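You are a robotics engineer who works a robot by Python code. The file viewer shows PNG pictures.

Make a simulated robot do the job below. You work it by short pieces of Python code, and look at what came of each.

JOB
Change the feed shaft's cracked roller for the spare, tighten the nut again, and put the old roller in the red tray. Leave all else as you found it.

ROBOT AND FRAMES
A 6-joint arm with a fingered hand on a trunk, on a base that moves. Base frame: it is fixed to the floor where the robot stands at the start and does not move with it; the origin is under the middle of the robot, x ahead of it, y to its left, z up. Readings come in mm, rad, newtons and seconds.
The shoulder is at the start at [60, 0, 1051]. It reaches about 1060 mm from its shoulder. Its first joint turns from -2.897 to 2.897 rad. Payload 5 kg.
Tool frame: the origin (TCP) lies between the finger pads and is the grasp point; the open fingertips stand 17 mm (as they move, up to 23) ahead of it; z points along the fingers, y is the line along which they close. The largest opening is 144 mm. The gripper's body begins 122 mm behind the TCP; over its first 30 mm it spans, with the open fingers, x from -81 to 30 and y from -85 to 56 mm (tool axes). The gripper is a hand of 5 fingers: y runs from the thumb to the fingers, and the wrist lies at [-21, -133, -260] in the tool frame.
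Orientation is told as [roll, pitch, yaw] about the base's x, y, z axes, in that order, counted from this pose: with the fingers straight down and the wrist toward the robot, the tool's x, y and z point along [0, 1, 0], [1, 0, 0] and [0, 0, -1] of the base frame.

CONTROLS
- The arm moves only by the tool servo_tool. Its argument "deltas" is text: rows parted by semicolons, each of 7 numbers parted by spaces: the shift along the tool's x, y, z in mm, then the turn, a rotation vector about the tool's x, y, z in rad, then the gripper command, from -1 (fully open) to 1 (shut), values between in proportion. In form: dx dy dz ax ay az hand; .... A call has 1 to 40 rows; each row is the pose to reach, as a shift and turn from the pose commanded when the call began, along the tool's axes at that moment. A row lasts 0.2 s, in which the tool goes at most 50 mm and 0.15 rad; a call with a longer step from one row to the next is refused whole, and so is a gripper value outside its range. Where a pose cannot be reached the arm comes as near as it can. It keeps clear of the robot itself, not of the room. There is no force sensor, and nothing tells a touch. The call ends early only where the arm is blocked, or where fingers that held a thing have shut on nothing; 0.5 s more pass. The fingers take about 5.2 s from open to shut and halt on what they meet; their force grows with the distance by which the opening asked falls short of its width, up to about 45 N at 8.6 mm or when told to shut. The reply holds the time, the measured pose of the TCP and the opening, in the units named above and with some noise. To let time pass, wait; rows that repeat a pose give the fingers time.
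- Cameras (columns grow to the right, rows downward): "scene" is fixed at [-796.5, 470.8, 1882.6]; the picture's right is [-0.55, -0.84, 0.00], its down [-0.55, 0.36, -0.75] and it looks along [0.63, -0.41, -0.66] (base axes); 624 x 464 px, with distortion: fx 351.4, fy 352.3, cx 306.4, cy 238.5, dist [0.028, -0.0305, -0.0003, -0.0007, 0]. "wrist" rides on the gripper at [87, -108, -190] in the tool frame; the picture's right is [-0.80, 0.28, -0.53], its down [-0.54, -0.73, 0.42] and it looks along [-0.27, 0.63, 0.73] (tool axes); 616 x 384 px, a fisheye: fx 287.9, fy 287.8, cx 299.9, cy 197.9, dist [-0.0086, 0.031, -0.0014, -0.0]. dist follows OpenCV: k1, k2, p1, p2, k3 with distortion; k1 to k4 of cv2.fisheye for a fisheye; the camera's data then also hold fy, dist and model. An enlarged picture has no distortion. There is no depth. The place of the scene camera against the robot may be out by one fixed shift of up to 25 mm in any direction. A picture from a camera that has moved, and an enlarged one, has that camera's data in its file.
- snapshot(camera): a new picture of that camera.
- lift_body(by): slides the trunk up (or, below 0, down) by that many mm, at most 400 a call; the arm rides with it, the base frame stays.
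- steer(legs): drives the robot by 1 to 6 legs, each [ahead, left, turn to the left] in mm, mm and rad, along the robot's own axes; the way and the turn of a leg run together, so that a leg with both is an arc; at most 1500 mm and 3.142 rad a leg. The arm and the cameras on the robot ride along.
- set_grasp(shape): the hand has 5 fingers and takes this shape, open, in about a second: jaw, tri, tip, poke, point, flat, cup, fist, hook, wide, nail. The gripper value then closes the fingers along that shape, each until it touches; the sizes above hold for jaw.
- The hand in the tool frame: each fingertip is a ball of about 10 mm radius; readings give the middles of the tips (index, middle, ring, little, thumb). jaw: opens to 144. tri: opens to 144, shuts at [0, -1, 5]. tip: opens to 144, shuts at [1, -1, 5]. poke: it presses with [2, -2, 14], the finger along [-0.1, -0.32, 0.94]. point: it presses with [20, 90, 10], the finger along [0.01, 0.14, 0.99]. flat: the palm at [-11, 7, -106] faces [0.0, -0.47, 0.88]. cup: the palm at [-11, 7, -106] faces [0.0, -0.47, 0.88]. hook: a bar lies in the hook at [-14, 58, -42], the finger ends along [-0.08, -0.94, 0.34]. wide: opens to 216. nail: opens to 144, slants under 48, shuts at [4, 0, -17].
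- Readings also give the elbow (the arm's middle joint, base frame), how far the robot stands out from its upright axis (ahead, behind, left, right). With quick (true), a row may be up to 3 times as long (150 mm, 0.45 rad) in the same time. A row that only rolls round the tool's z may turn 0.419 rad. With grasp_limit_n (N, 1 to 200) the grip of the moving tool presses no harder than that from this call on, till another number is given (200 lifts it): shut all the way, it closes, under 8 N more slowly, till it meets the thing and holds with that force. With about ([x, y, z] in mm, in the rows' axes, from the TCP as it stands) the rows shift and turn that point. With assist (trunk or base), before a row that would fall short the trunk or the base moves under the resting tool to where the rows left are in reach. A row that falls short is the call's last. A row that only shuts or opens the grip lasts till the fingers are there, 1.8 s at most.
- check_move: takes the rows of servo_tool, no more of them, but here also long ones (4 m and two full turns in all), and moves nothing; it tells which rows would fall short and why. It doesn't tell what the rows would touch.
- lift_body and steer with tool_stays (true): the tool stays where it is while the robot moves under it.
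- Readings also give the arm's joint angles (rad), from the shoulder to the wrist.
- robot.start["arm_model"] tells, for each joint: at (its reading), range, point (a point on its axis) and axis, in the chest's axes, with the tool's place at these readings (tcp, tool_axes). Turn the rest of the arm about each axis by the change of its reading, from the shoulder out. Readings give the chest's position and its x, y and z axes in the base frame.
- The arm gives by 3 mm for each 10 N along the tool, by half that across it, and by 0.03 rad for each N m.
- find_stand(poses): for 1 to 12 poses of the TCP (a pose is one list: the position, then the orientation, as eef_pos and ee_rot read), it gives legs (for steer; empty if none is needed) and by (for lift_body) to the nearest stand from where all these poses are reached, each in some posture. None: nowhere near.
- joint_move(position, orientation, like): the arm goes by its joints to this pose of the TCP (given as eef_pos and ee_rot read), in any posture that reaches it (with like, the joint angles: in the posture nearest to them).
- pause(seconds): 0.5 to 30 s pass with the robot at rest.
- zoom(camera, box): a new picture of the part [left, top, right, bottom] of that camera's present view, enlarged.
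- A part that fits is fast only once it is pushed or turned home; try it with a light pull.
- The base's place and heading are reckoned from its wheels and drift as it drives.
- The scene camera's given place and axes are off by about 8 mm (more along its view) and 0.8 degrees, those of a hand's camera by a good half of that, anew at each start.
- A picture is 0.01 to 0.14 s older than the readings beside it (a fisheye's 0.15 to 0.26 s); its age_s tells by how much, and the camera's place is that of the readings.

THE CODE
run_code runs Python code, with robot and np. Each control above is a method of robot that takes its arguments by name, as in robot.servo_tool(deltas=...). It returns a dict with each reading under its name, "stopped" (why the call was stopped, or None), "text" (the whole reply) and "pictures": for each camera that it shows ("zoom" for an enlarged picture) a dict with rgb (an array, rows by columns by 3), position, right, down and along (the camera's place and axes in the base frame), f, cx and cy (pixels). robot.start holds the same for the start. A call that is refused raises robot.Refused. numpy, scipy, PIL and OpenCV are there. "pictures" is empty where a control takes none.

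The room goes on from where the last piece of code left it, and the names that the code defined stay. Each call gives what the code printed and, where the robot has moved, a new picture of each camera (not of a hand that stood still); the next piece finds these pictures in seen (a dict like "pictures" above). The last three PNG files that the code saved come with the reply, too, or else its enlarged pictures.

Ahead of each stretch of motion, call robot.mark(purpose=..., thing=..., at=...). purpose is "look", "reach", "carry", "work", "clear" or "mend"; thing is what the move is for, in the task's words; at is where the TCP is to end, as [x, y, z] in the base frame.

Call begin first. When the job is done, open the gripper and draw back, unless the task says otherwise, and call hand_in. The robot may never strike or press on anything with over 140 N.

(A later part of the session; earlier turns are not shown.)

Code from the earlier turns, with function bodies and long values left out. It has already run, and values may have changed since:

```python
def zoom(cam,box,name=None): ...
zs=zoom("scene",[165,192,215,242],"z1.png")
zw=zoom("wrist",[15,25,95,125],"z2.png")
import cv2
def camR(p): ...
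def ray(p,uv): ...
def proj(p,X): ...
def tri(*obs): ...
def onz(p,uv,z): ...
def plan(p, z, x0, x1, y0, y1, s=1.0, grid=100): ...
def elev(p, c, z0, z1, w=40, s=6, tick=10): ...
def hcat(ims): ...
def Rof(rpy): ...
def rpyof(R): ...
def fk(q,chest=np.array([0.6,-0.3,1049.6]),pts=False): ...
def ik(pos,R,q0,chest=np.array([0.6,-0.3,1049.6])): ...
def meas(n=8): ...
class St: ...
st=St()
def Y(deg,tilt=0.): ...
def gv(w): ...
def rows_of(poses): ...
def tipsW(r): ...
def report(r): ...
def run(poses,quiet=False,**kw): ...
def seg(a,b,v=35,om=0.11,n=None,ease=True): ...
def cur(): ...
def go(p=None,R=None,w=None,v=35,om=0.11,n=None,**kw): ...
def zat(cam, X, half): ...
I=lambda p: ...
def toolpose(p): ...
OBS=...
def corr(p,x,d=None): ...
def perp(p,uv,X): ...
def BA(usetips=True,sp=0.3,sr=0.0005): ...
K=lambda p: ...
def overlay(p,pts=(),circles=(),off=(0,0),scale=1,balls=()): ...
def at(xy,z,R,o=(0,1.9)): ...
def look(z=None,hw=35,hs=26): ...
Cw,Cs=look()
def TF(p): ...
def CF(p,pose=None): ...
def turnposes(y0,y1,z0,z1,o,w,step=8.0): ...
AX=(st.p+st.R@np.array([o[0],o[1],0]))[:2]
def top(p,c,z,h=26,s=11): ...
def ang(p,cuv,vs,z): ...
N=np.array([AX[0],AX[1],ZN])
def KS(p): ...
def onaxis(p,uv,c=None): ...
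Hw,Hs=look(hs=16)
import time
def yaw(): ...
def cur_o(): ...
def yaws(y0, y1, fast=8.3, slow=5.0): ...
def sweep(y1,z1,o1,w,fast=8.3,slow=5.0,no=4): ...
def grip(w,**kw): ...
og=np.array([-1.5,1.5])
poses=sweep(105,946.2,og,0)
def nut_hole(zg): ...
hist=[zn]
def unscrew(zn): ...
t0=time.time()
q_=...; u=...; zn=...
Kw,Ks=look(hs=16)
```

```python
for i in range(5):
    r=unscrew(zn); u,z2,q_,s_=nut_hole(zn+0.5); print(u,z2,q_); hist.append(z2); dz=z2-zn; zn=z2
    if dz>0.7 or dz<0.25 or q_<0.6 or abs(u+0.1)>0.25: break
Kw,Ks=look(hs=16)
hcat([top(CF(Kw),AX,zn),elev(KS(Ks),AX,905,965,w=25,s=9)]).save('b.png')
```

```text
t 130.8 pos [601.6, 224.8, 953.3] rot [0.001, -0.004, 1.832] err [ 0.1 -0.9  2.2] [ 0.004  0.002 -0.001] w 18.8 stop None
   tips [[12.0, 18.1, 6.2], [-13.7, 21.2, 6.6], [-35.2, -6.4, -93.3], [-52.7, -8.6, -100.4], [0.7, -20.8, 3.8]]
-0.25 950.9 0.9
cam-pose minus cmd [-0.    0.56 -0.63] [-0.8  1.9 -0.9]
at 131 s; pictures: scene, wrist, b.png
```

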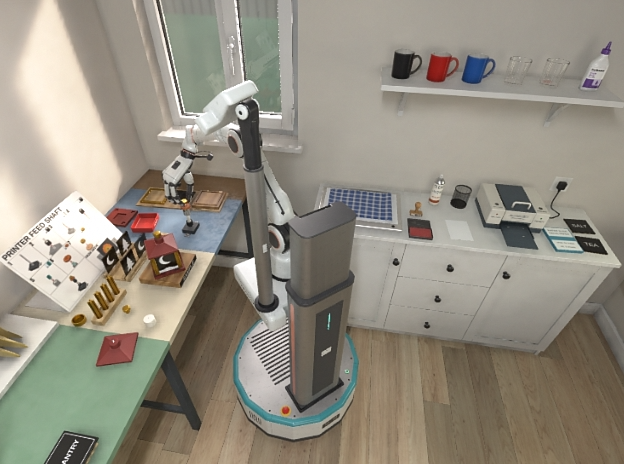

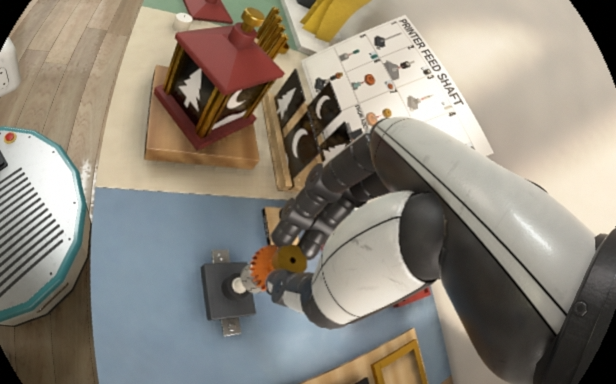

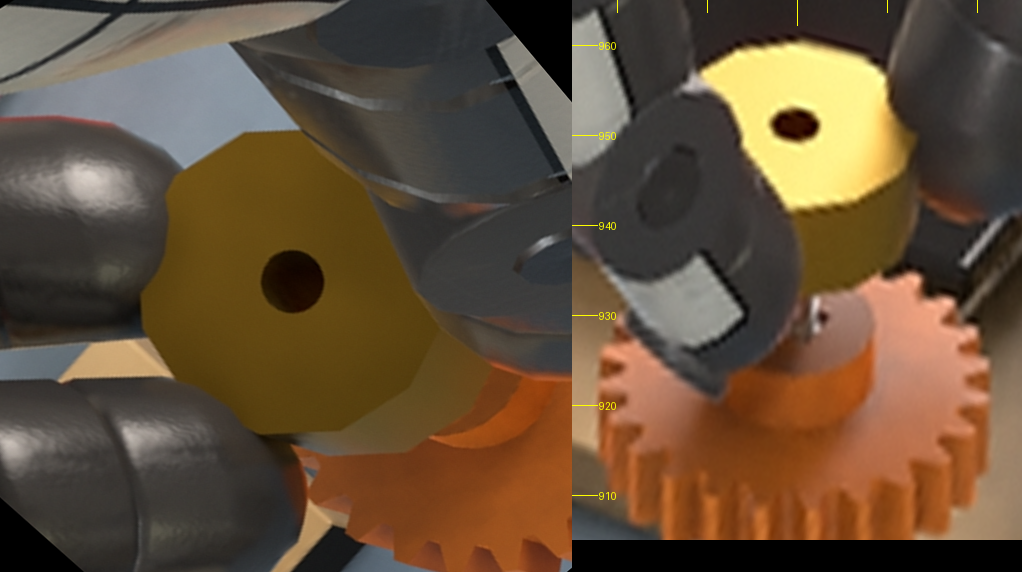

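```python
VIEWS=[]
def keep(tag,pts,half=35):
    out=[]
    for X in pts:
        z_=zat('wrist',X,half); z_['cmd']=(st.p.copy(),st.R.copy()); out.append(z_)
    VIEWS.append((tag,out)); return out
Kb=keep('K',[[568,260,785],[636,196,785],[600,100,781]]); Kf=CF(seen['wrist'])
robot.mark(purpose="carry",thing="nut",at=[590,115,798])
r=go(st.p+[0,0,24],v=6)
Lw,Ls=look(hs=20); Lf=CF(robot.snapshot(camera='wrist')['pictures']['wrist'])
hcat([I(Lw),elev(KS(zat('scene',[603,220,966],18)),AX,905,985,w=25,s=9)]).save('a.png')
plan(Lf,781,350,850,-100,450,1.6,50).save('b.png')
hcat([I(Kb[0]),I(Kb[1])]).save('c.png')
```

```text
t 132.0 pos [602.3, 226.8, 974.5] rot [-0.001, -0.002, 1.83] err [ 0.8  1.1 -0.6] [ 0.002 -0.    -0.003] w 19.2 stop None
   tips [[11.4, 17.5, 5.4], [-11.5, 19.8, 5.5], [-35.2, -6.4, -93.3], [-52.7, -8.6, -100.4], [-0.2, -21.8, 3.7]]
cam-pose minus cmd [-0.21  0.71  0.06] [ 0.8  0.3 -1.6]
at 132 s; pictures: scene, wrist, a.png, b.png, c.png
```

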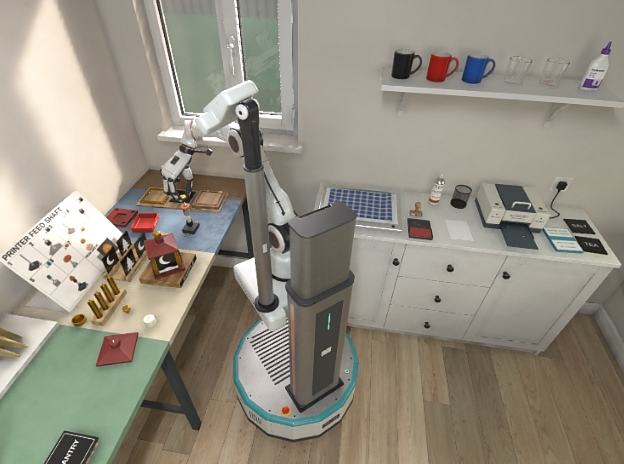

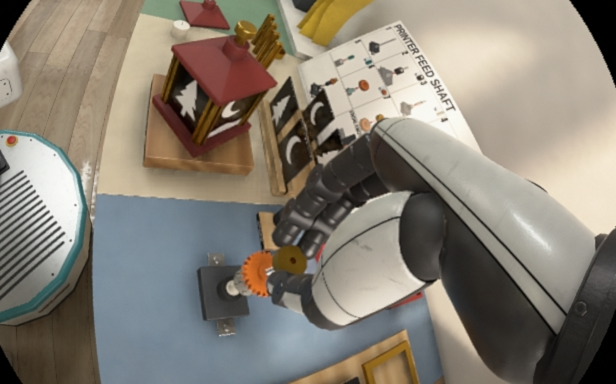

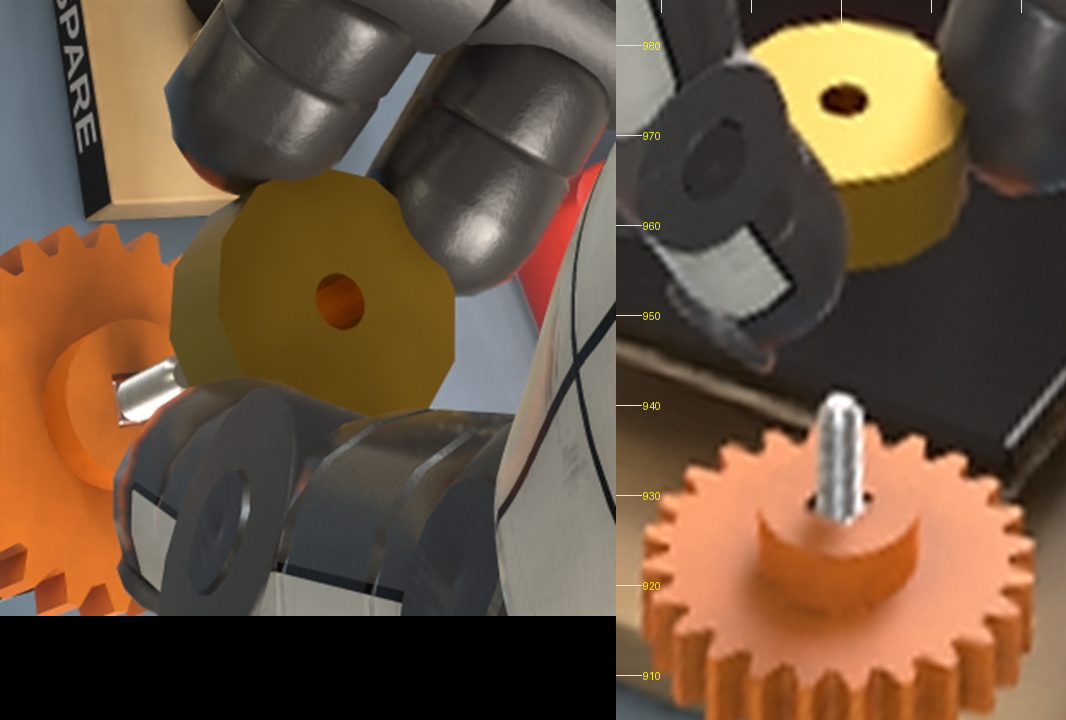

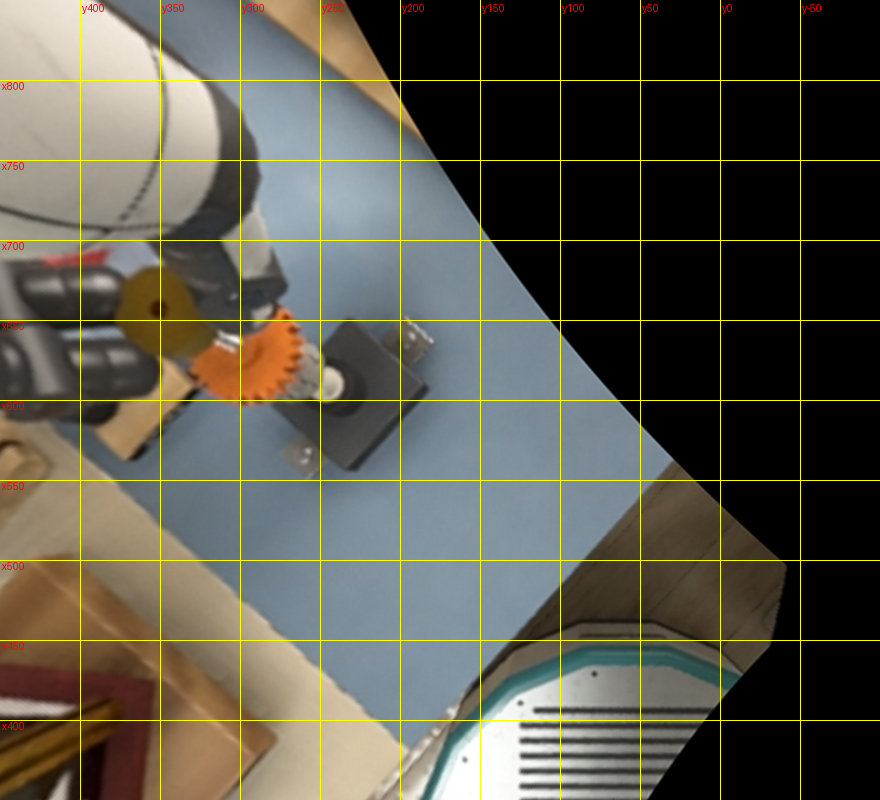

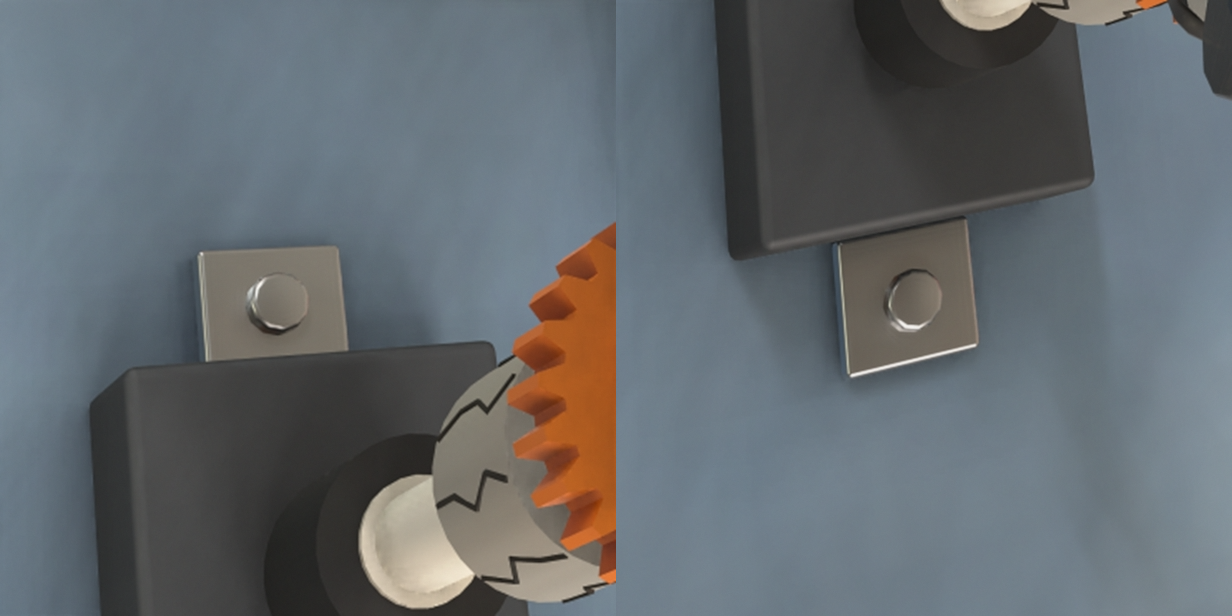

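```python
OBS['bolt'].append((Kb[0],(280,300))); OBS['tab2'].append((Kb[0],(201,252))); OBS['tab1'].append((Kb[0],(337,247)))
OBS['bolt2']=[(zw,(519,496)),(Kb[1],(915-616,297))]
OBS['foot']=[(zw,(304,534)),(Kb[0],(90,407))]
OBS['foot2']=[(zw,(499,541)),(Kb[1],(731-616,259))]
OBS['nut'].append((Cw,(303.5,298.5)))
cal2,P2=BA(True,sp=0.7,sr=0.001)
for n in ('tab1','tab2','foot','foot2','bk1','bk3','spare','peg','bolt','bolt2'): print(n,(P2[n]-P2['nut']+N).round(1))
print('scene foot', onaxis(KS(zs),(350,388),P2['foot']-P2['nut']+N), onaxis(KS(zs),(286,389),P2['bolt']-P2['nut']+N))
print('nut in hand',onz(TF(Lw),(340,301),1.3))
```

```text
cal [-5.963  5.082 -0.468] [-0.765 -1.39  -1.154] sd [0.753 1.152 1.269] [2.698 2.16  1.749] cost 33.73639732529771
  nut [603.6 227.4 944.2] [0.5 0.5 1.3]
  spare [600.1 381.5 817.7] [0.7 0.7 1.5]
  bk1 [609.7 324.4 792.3] [0.6 0.7 1.6]
  bk2 [642.5 361.5 791.2] [0.7 0.7 2.1]
  bk3 [564.4 364.3 791.9] [0.7 0.8 2. ]
  peg [603.5 363.1 805.2] [0.7 0.7 2. ]
  bolt [568.4 259.6 787.6] [0.5 0.6 1.5]
  tab1 [569.  274.7 784.2] [0.5 0.6 1.5]
  tab2 [553.5 257.3 784.2] [0.5 0.6 1.5]
  bl1 [939.5 189.1 805.7] [2.  1.2 2.8]
  bl2 [872.4 106.2 805.8] [1.5 1.3 2.6]
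  g1 [975.5 214.5 796.6] [2.4 1.2 3. ]
  g2 [886.3 286.8 796.2] [1.8 0.9 2.8]
  bolt2 [638.3 196.9 787.2] [0.6 0.7 1.9]
  foot [558.4 228.2 783.4] [0.6 0.7 1.7]
  foot2 [609.3 182.9 783.5] [0.6 0.7 1.8]
tab1 [568.  274.8 783.9]
tab2 [552.5 257.4 784. ]
foot [557.4 228.4 783.2]
foot2 [608.3 183.  783.2]
bk1 [608.7 324.5 792.1]
bk3 [563.4 364.4 791.6]
spare [599.1 381.7 817.5]
peg [602.4 363.2 805. ]
bolt [567.4 259.8 787.3]
bolt2 [637.3 197.  786.9]
scene foot [557.841 230.874 785.358] [567.495 260.117 791.382]
nut in hand [-2.506  1.251  1.3  ]
at 132 s; pictures: none, as the robot has not moved
```

```python
from scipy.interpolate import PchipInterpolator
ZT=782.
def path(wps,w=None,v=35,fast=7.5,slow=5.0,vend=8):
    # wps: list of (xyz, yaw); smooth, no overshoot; slows at both ends
    P=np.array([np.r_[st.p,yaw()]]+[np.r_[np.array(p,float),y] for p,y in wps])
    d=np.sqrt((np.diff(P[:,:3],axis=0)**2).sum(1)+(np.diff(P[:,3])*3)**2); s=np.r_[0,np.cumsum(d)]
    f=PchipInterpolator(s,P); g=np.linspace(0,s[-1],2000); Q=f(g)
    dl=np.linalg.norm(np.diff(Q[:,:3],axis=0),axis=1); dy=abs(np.diff(Q[:,3]))
    e=np.minimum(g[1:],s[-1]-g[1:]); vv=np.minimum(v,np.sqrt(vend**2+2*8*e))
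    dt=np.maximum(dl/vv,dy/(fast-(fast-slow)*np.exp(-((Q[1:,3]-22)/28)**2))); c=np.r_[0,np.cumsum(dt)]
    n=int(np.ceil(c[-1])); S=np.interp(np.linspace(0,c[-1],n+1),c,g)[1:]
    return [(q[:3],Y(q[3]),st.w if w is None else w) for q in f(S)]
def chk(poses):
    t=robot.check_move(deltas=rows_of(poses[:40]))['text']
    if not t.startswith('every row'): print(t); raise RuntimeError('not in reach')
NP=np.array([600,90.]); on=np.array([-2.5,1.3])
pe=at(NP,812,Y(80),on)
poses=path([([600.5,125,968],88),([pe[0],pe[1],890],80),(pe,80)])
chk(poses); r=run(poses)
Mw,Ms=look(hs=22); Mb=keep('M',[[568,260,785],[560,228,790]]); Mf=CF(robot.snapshot(camera='wrist')['pictures']['wrist'])
hcat([I(Mw),I(Ms)]).save('a.png'); hcat([I(Mb[0])]).save('b.png')
```

```text
t 134.8 pos [596.2, 89.2, 813.6] rot [0.003, 0.001, 1.397] err [-1.1  0.   1.6] [-0.     0.003  0.001] w 18.6 stop None
   tips [[13.1, 17.4, 6.0], [-11.5, 19.8, 5.5], [-35.2, -6.4, -93.3], [-52.7, -8.6, -100.4], [-0.2, -20.8, 4.2]]
cam-pose minus cmd [-0.34  0.61  0.36] [-2.8  3.1 -0.2]
at 135 s; pictures: scene, wrist, a.png, b.png
```

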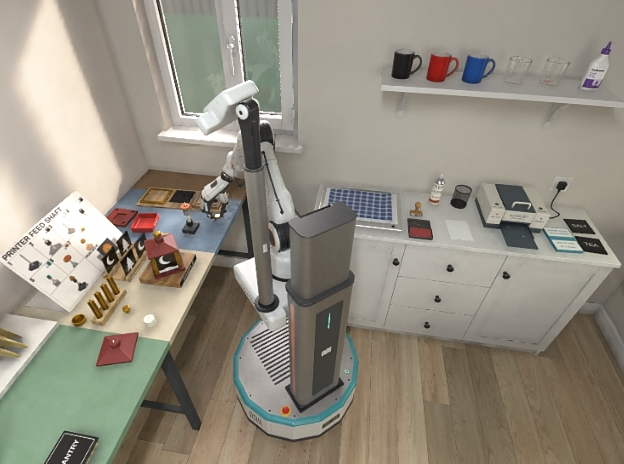

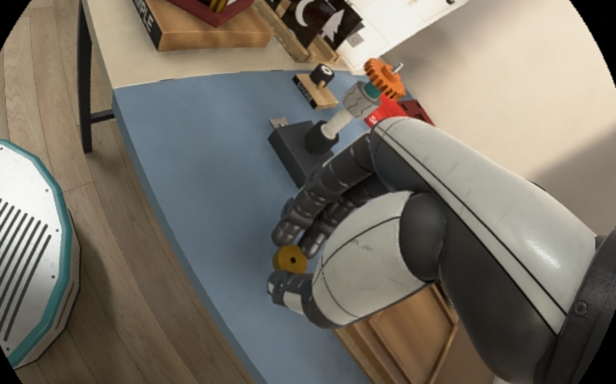

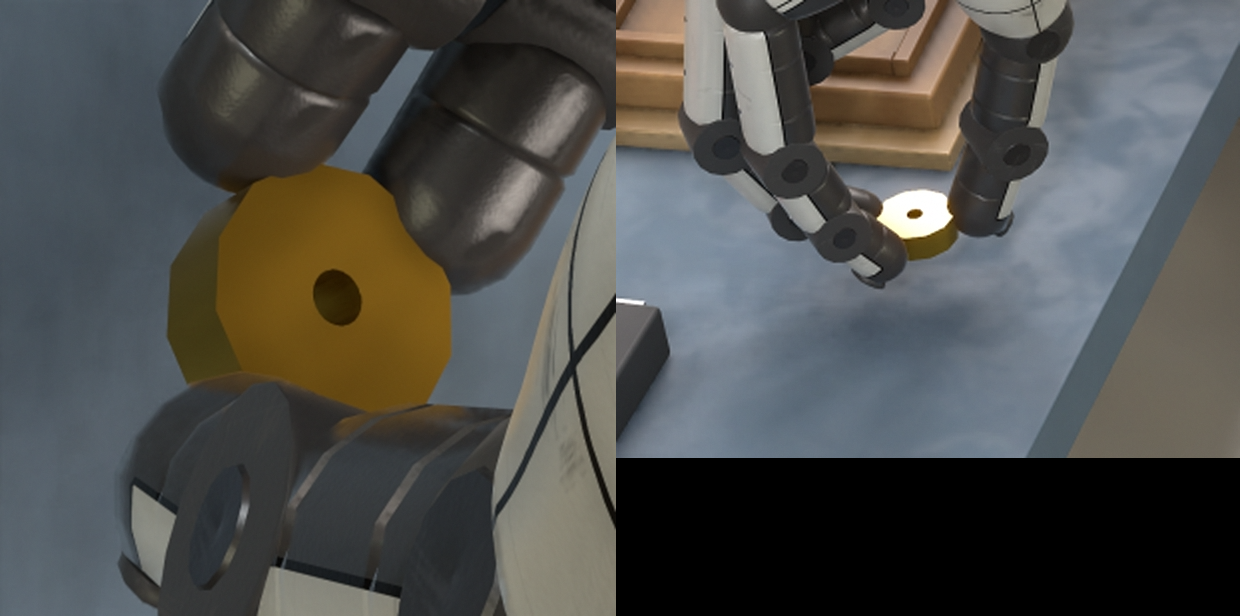

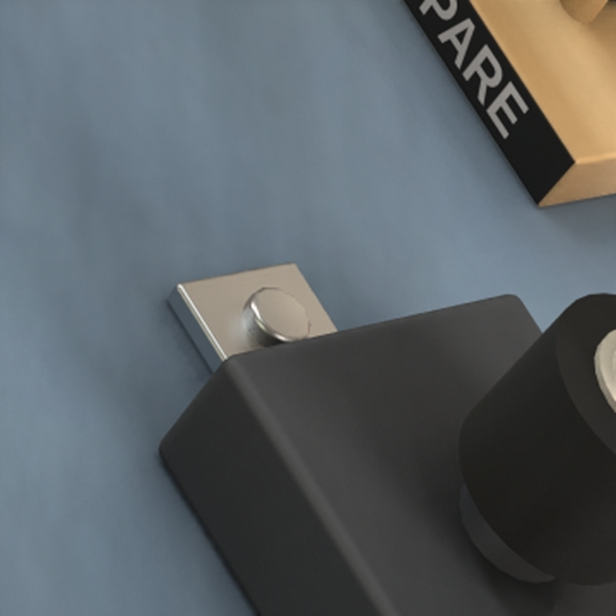

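```python
Mc=keep('M2',[[602.6,227.6,905],[599,375,803]],half=42)
hcat([elev(CF(Mc[0]),AX,860,950,w=28,s=9),elev(CF(Mc[1]),[599.1,381.7],760,850,w=40,s=9)]).save('a.png')
for n,uv in (('tab2',(179,285)),('tab1',(295,264)),('foot',(160,450)),('bolt',(279,313)),('bk1',(575,163)),('bk1',(539,207)),('tab2',(167,299))):
    X=P2[n]-P2['nut']+N; print(n,X.round(1),onaxis(CF(Mb[0]),uv,X).round(1))
print(onz(TF(Mw),(337.5,297),1.3), tri((CF(Mw),(337.5,297)),(KS(Ms),(914-616,213.5))))
```

```text
tab2 [552.5 257.4 784. ] [553.5 257.2 784.7]
tab1 [568.  274.8 783.9] [569.4 274.5 784.7]
foot [557.4 228.4 783.2] [558.3 228.1 782.6]
bolt [567.4 259.8 787.3] [568.1 259.6 787.6]
bk1 [608.7 324.5 792.1] [609.3 324.3 792.6]
bk1 [608.7 324.5 792.1] [609.5 324.2 781.8]
tab2 [552.5 257.4 784. ] [553.3 257.2 781.3]
[-2.565  1.633  1.3  ] (array([601.999,  92.034, 809.676]), [1.4962021805265382, 1.4962021805264243])
at 135 s; pictures: a.png
```

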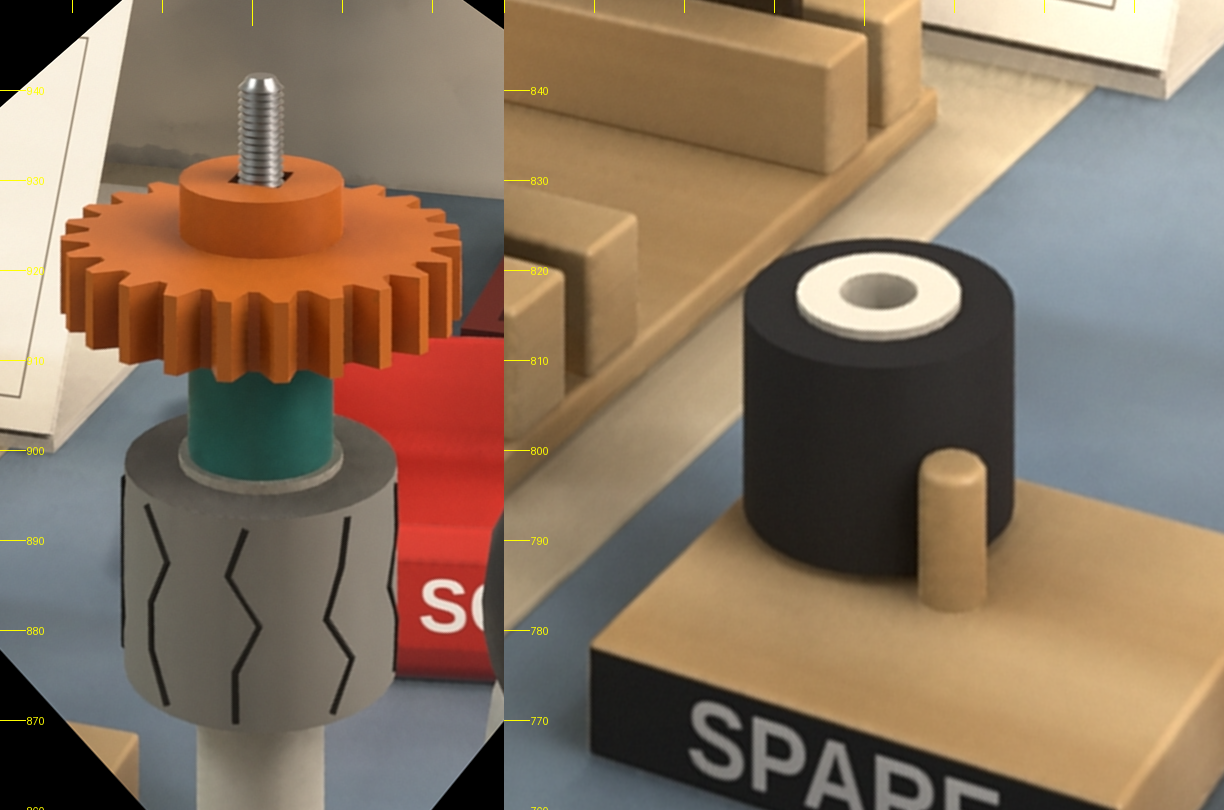

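```python
ZT=781.6
r=go(at(NP,796.8,Y(80),on),v=4)
Nw,Ns=look(hs=14)
robot.mark(purpose="clear",thing="nut",at=list(st.p))
r=grip(36)
Ow,Os=look(hs=14); poseO=(st.p.copy(),st.R.copy())
hcat([top(CF(Nw),NP,795.6),top(CF(Ow),NP,795.6)]).save('a.png');hcat([elev(KS(Ns),NP,765,820,w=30,s=9),elev(KS(Os),NP,765,820,w=30,s=9)]).save('b.png')
```

```text
t 136.6 pos [597.7, 89.0, 797.3] rot [0.003, 0.002, 1.397] err [ 0.4 -0.2  0.5] [-0.001  0.003  0.001] w 18.6 stop None
   tips [[13.1, 17.4, 6.0], [-11.5, 19.8, 5.5], [-35.2, -6.4, -93.3], [-52.7, -8.6, -100.4], [-0.2, -20.8, 4.2]]
cam-pose minus cmd [-1.96  2.11 -0.42] [-2.6  4.1  2.4]
t 138.1 pos [597.7, 89.2, 797.5] rot [0.003, 0.001, 1.397] err [0.4 0.  0.7] [-0.     0.003  0.001] w 34.5 stop None
   tips [[12.8, 27.2, 6.1], [-11.9, 28.1, 5.7], [-36.5, -9.0, -80.9], [-51.9, -10.4, -90.9], [-0.4, -28.6, 4.2]]
cam-pose minus cmd [-1.89  2.19 -0.15] [-2.2  3.7  2.3]
at 138 s; pictures: scene, wrist, a.png, b.png
```

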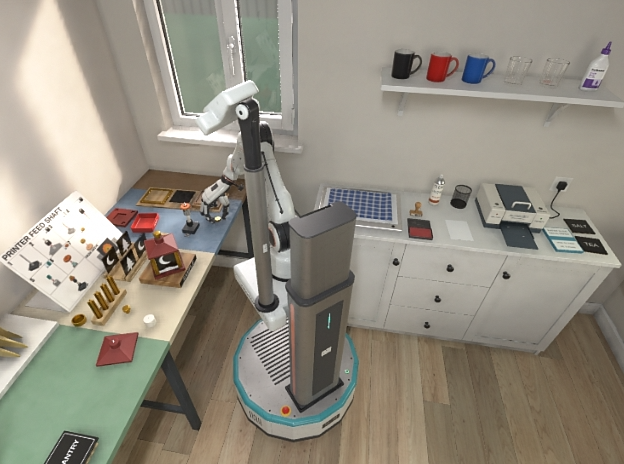

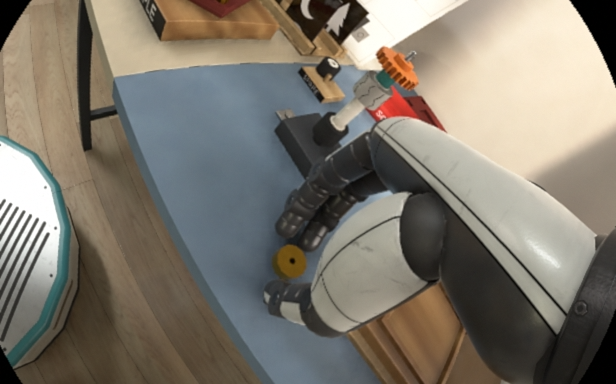

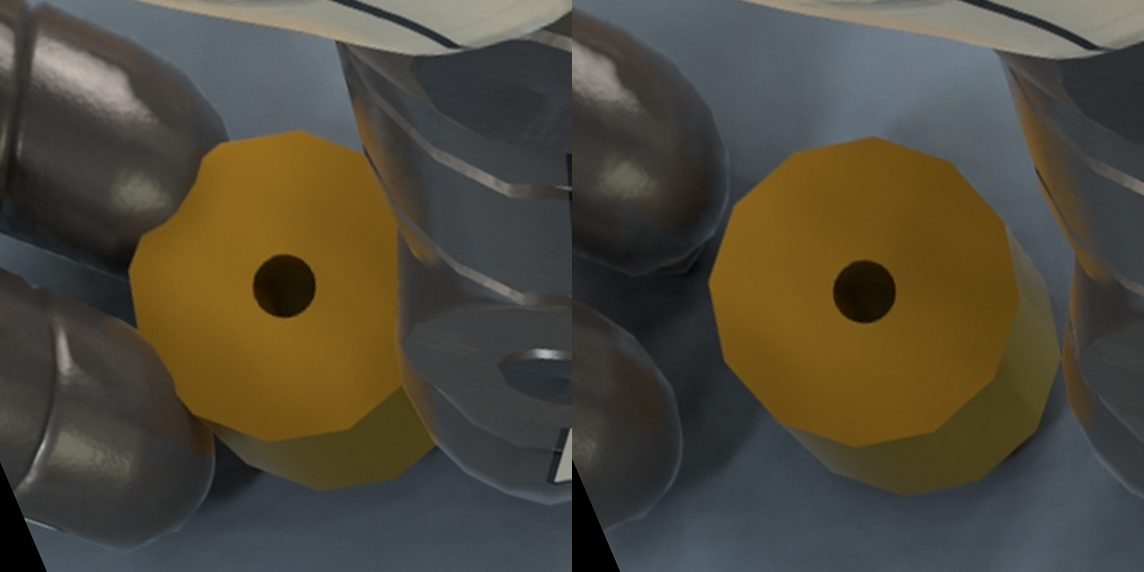

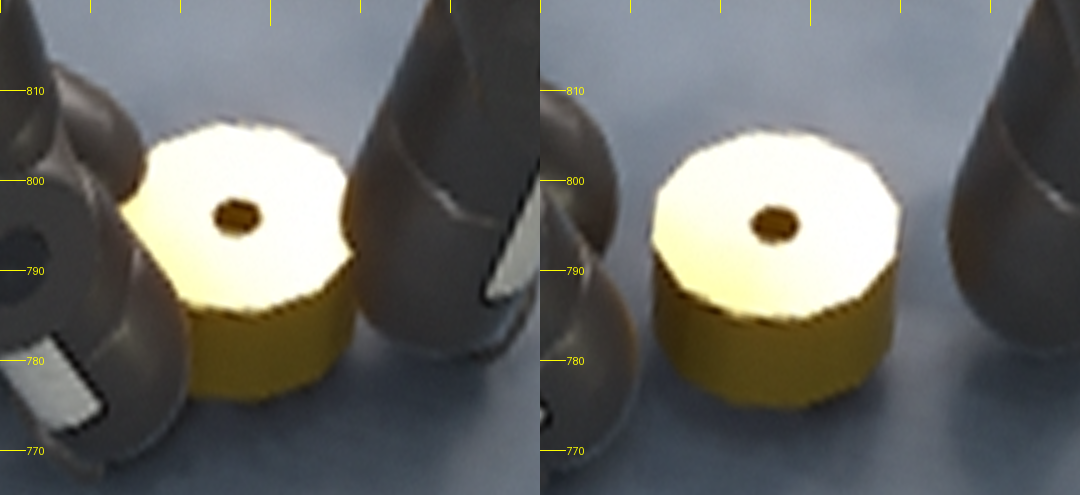

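```python
oG=np.array([-1.0,0.8]); pg=at(AX,924.7,Y(80),oG)
robot.mark(purpose="reach",thing="gear",at=list(pg))
poses=path([(st.p+[0,0,90],80),([599,130,962],80),([pg[0],pg[1]-12,972],80),([pg[0],pg[1],955],80),(pg,80)],w=60,vend=5)
chk(poses); r=run(poses)
Pw,Ps=look(hw=40,hs=16); poseP=(st.p.copy(),st.R.copy())
hcat([top(CF(Pw),AX,929.8),elev(KS(Ps),AX,890,950,w=40,s=9)]).save('a.png')
```

```text
t 141.3 pos [601.9, 228.9, 925.8] rot [0.003, 0.002, 1.397] err [0.4 1.9 1.1] [-0.001  0.003  0.001] w 57.9 stop None
   tips [[13.4, 39.8, 6.1], [-11.6, 39.8, 5.9], [-36.7, -9.5, -78.2], [-51.7, -12.1, -87.9], [0.4, -42.0, 3.6]]
cam-pose minus cmd [0.48 1.82 1.46] [-2.9  2.   0.2]
at 141 s; pictures: scene, wrist, a.png
```

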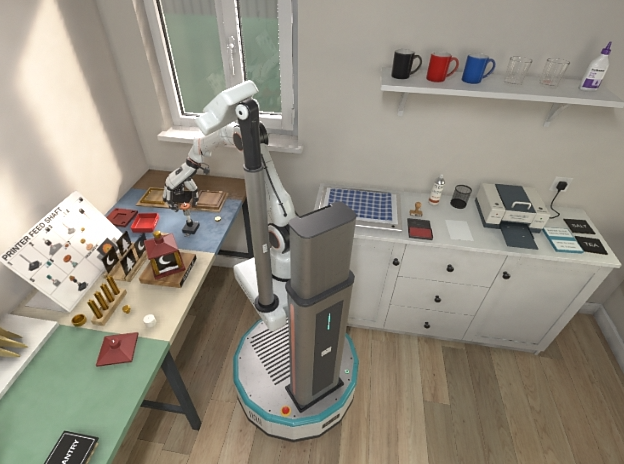

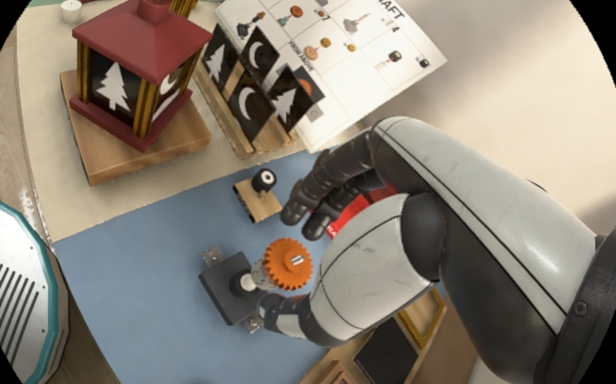

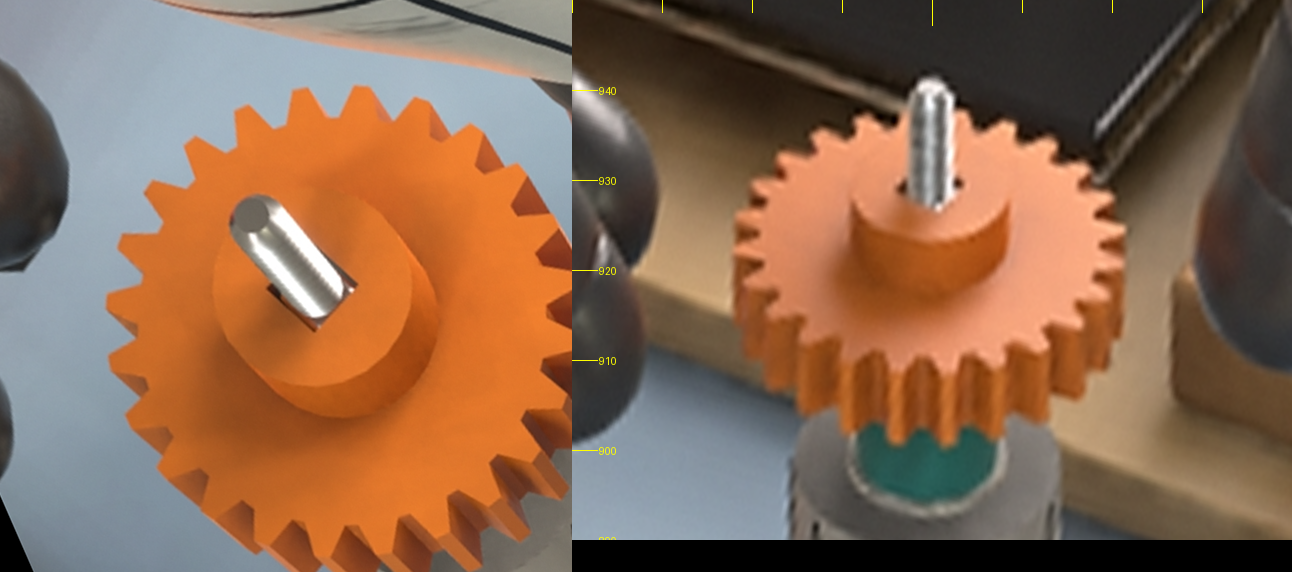

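```python
p=st.p+[0.3,-1.5,-0.8]
r=run([(p,st.R,52),(p,st.R,0)],grasp_limit_n=8)
Qw,Qs=look(hw=40,hs=16); poseQ=(st.p.copy(),st.R.copy())
hcat([top(CF(Qw),AX,929.8),elev(KS(Qs),AX,890,950,w=40,s=9)]).save('a.png')
```

```text
t 143.1 pos [602.4, 228.4, 924.8] rot [0.003, 0.002, 1.397] err [0.6 2.9 0.9] [-0.001  0.003  0.001] w 37.9 stop None
   tips [[12.5, 26.6, 4.9], [-12.3, 27.0, 6.0], [-34.4, -10.4, -84.3], [-51.0, -10.4, -93.0], [0.0, -30.4, 4.0]]
cam-pose minus cmd [ 0.5   3.15 -0.58] [-2.7  3.5  0.1]
at 143 s; pictures: scene, wrist, a.png
```

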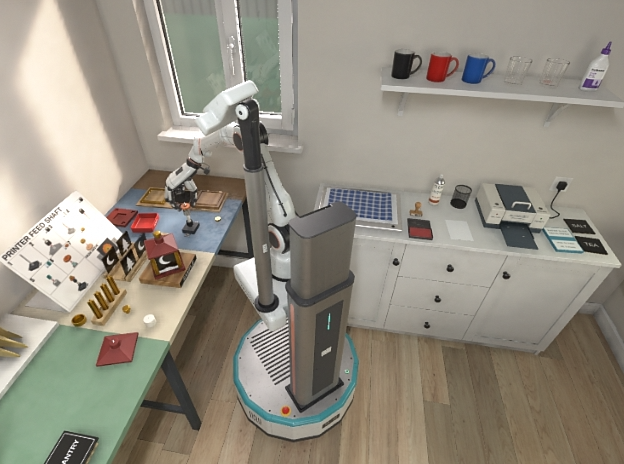

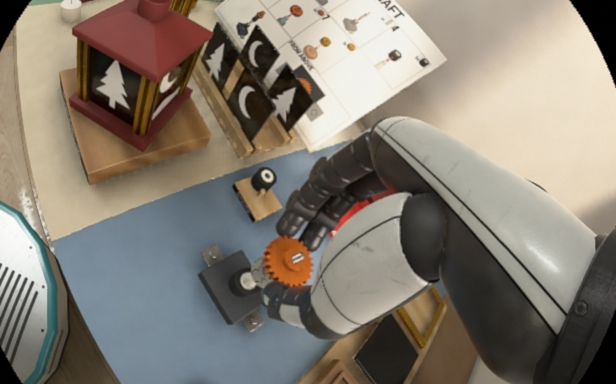

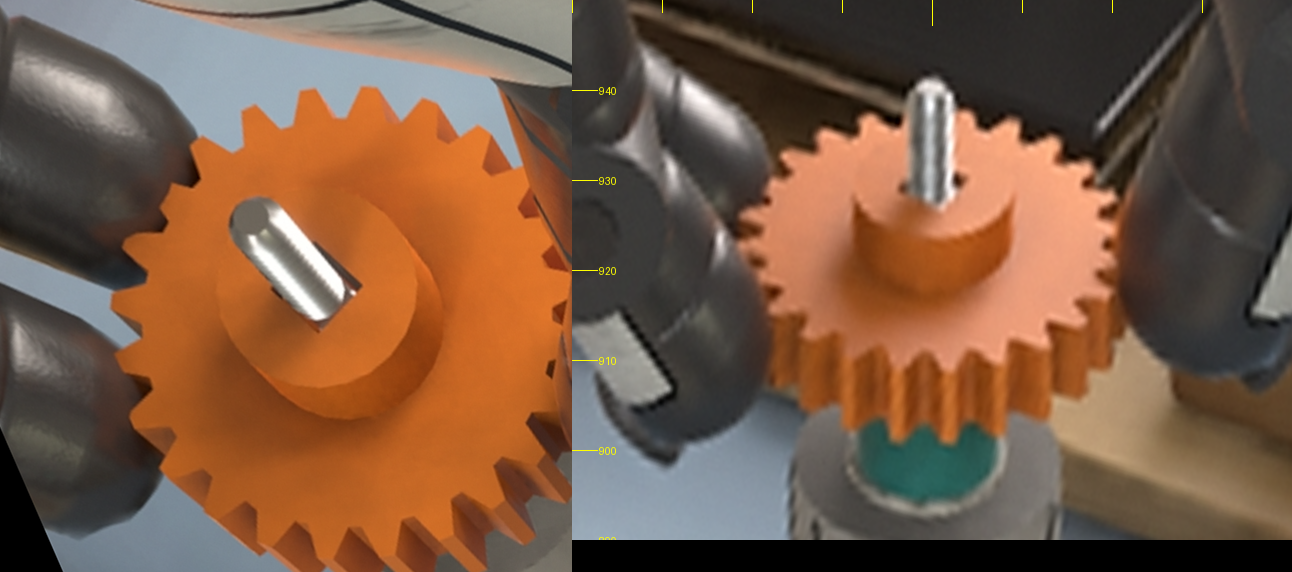

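```python
robot.mark(purpose="carry",thing="gear",at=[598,90,804])
p=st.p+[0,1.5,0]
r=run([(p+[0,0,z],st.R,0) for z in (2,5,9,13,18,23,28,32,35)])
Rw,Rs=look(hw=40,hs=20); poseR=(st.p.copy(),st.R.copy())
hcat([top(CF(Rw),AX,964.8),elev(KS(Rs),AX,925,985,w=40,s=9)]).save('a.png')
Rs2=zat('scene',[603,220,935],14); hcat([I(Rw),elev(KS(Rs2),AX,890,950,w=20,s=10)]).save('b.png')
```

```text
t 145.4 pos [601.7, 227.2, 959.9] rot [0.003, 0.002, 1.397] err [-0.1  0.2  1. ] [-0.001  0.003  0.001] w 37.9 stop None
   tips [[12.5, 26.6, 4.9], [-13.4, 27.7, 6.3], [-35.6, -5.6, -93.0], [-52.5, -8.1, -100.0], [0.0, -30.4, 4.0]]
cam-pose minus cmd [-0.14  0.38 -0.41] [-2.9  1.8 -0.2]
at 145 s; pictures: scene, wrist, a.png, b.png
```

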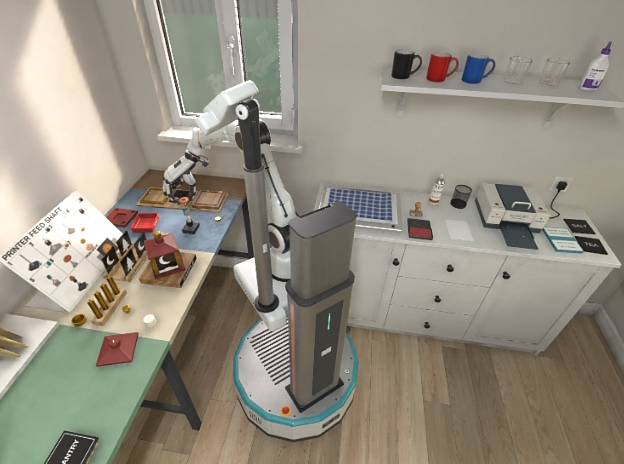

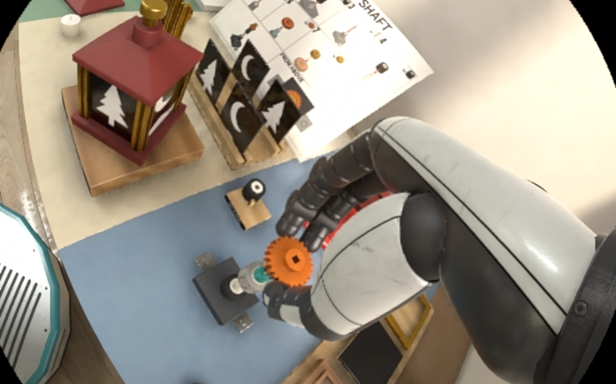

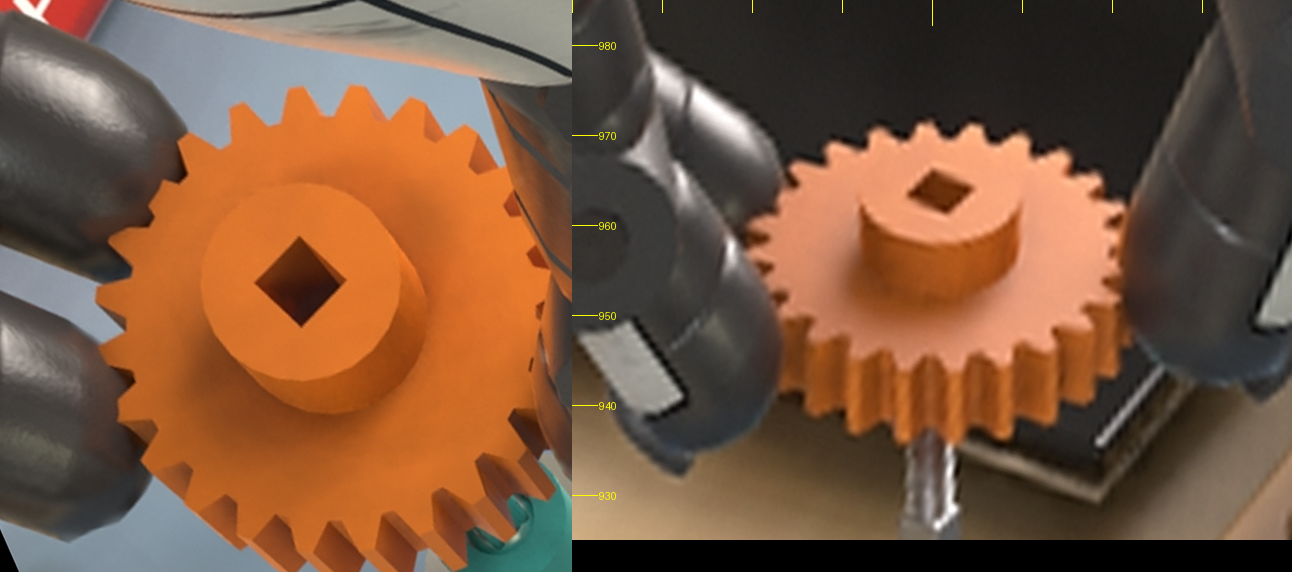

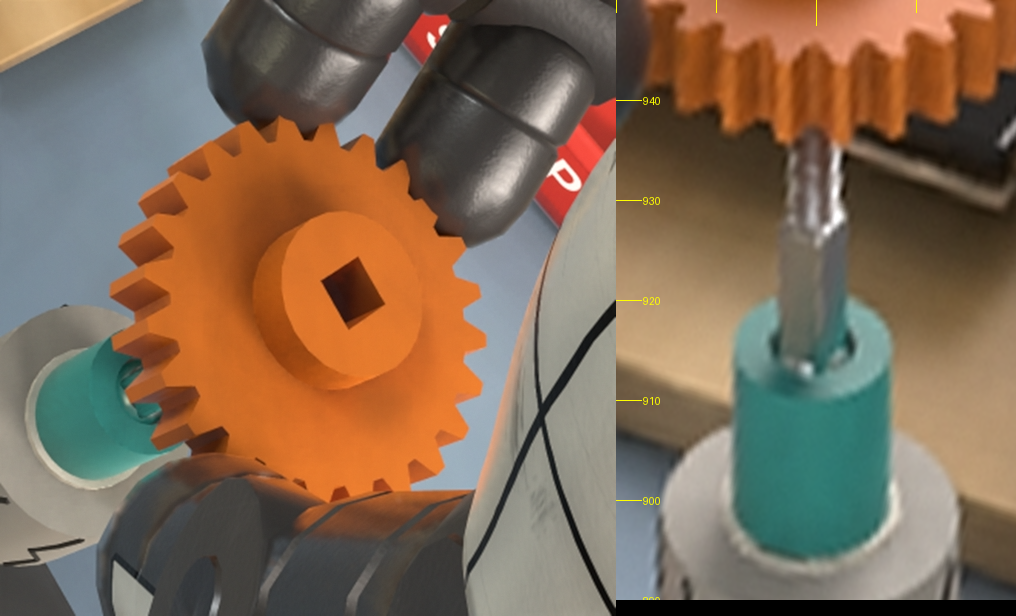

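```python
oG=onz(TF(Rw),(352.5,293),-5.5)[:2]; print(oG)
pe=at(NP,808,Y(80),oG)
poses=path([([600,130,955],80),([pe[0],pe[1],885],80),(pe,80)],vend=5)
chk(poses); r=run(poses)
Sw,Ss=look(hw=40,hs=16)
Sc=keep('S',[[602.6,227.6,915]],half=35)
hcat([top(CF(Sw),NP,813.5),elev(KS(Ss),NP,770,830,w=40,s=9)]).save('a.png')
elev(CF(Sc[0]),AX,890,950,w=20,s=12).save('b.png')
```

```text
[-1.531 -0.306]
t 148.1 pos [595.3, 89.8, 806.8] rot [0.005, 0.001, 1.397] err [-3.2 -0.8 -1.2] [-0.     0.005  0.001] w 36.6 stop None
   tips [[12.5, 26.6, 4.9], [-13.4, 27.7, 6.3], [-35.6, -5.6, -93.0], [-52.5, -8.1, -100.0], [-1.0, -30.8, 4.6]]
cam-pose minus cmd [-3.16  1.31 -0.49] [-3.1  4.2  0.6]
at 148 s; pictures: scene, wrist, a.png, b.png
```

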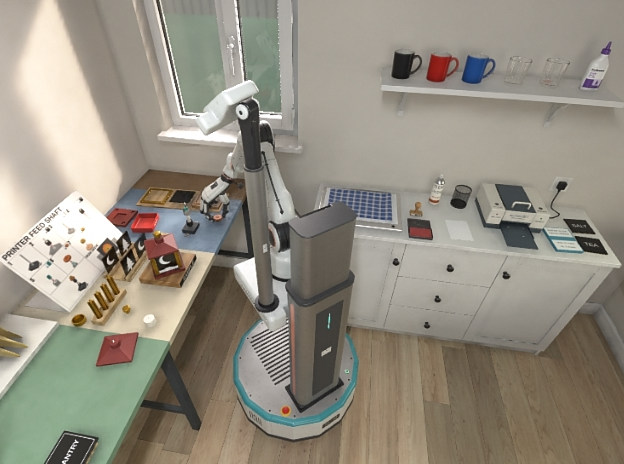

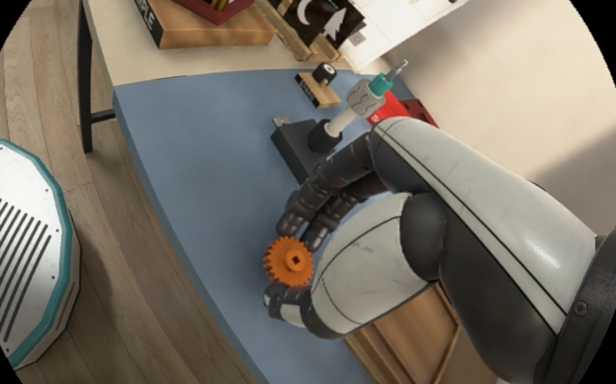

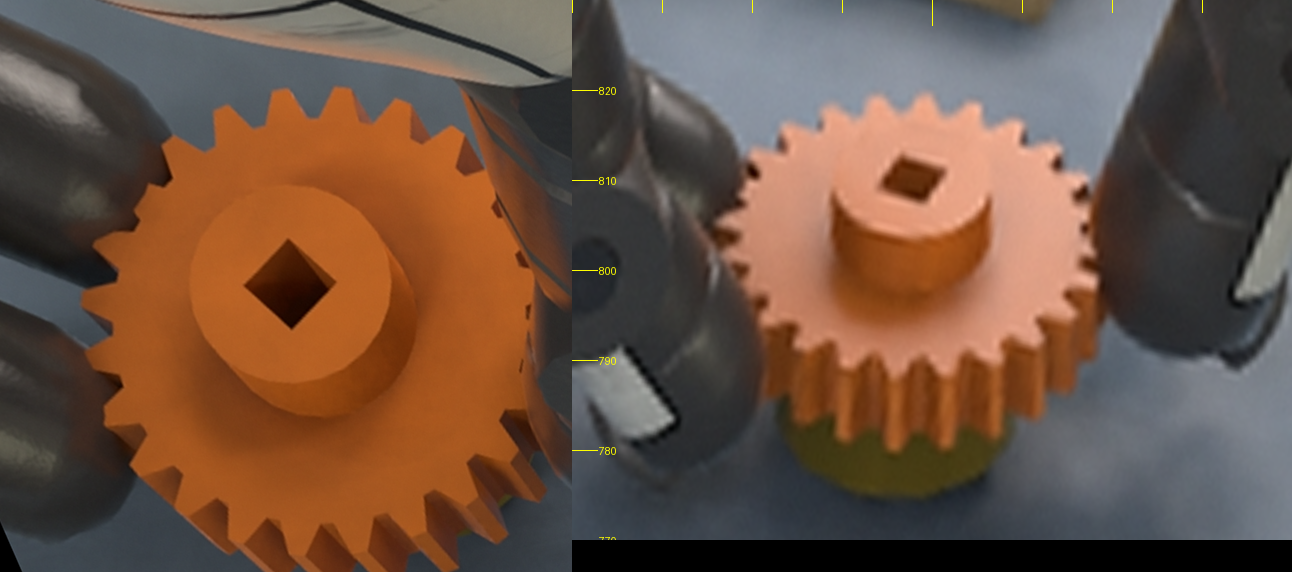

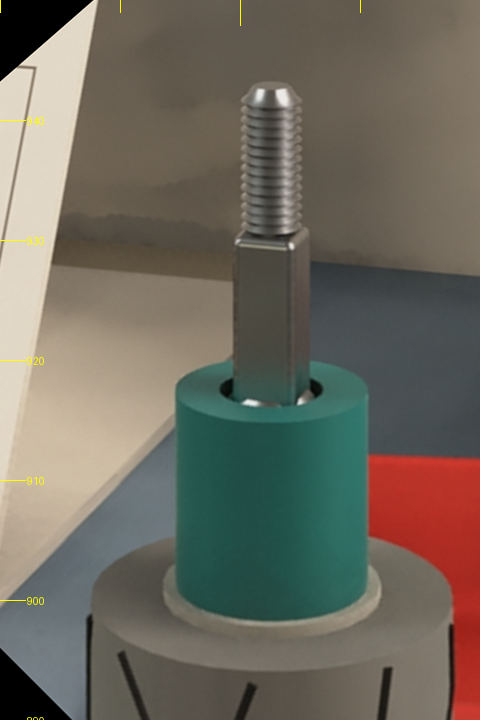

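```python
r=run([(st.p+[2.0,0.7,-1.0],st.R,0),(st.p+[2.5,0.9,-2.8],st.R,0),(st.p+[2.5,0.9,-4.4],st.R,0)])
Tw,Ts=look(hw=40,hs=16)
hcat([top(CF(Tw),NP,809.1),elev(KS(Ts),NP,770,830,w=40,s=9)]).save('a.png')
```

```text
t 149.0 pos [600.7, 90.9, 805.2] rot [0.003, 0.001, 1.397] err [-0.3 -0.6  1.6] [-0.     0.003  0.001] w 36.6 stop None
   tips [[12.5, 26.6, 4.9], [-13.4, 27.7, 6.3], [-35.6, -5.6, -93.0], [-52.5, -8.1, -100.0], [0.8, -31.3, 4.3]]
cam-pose minus cmd [-2.32 -0.19 -0.95] [-3.7  2.4  0.8]
at 149 s; pictures: scene, wrist, a.png
```

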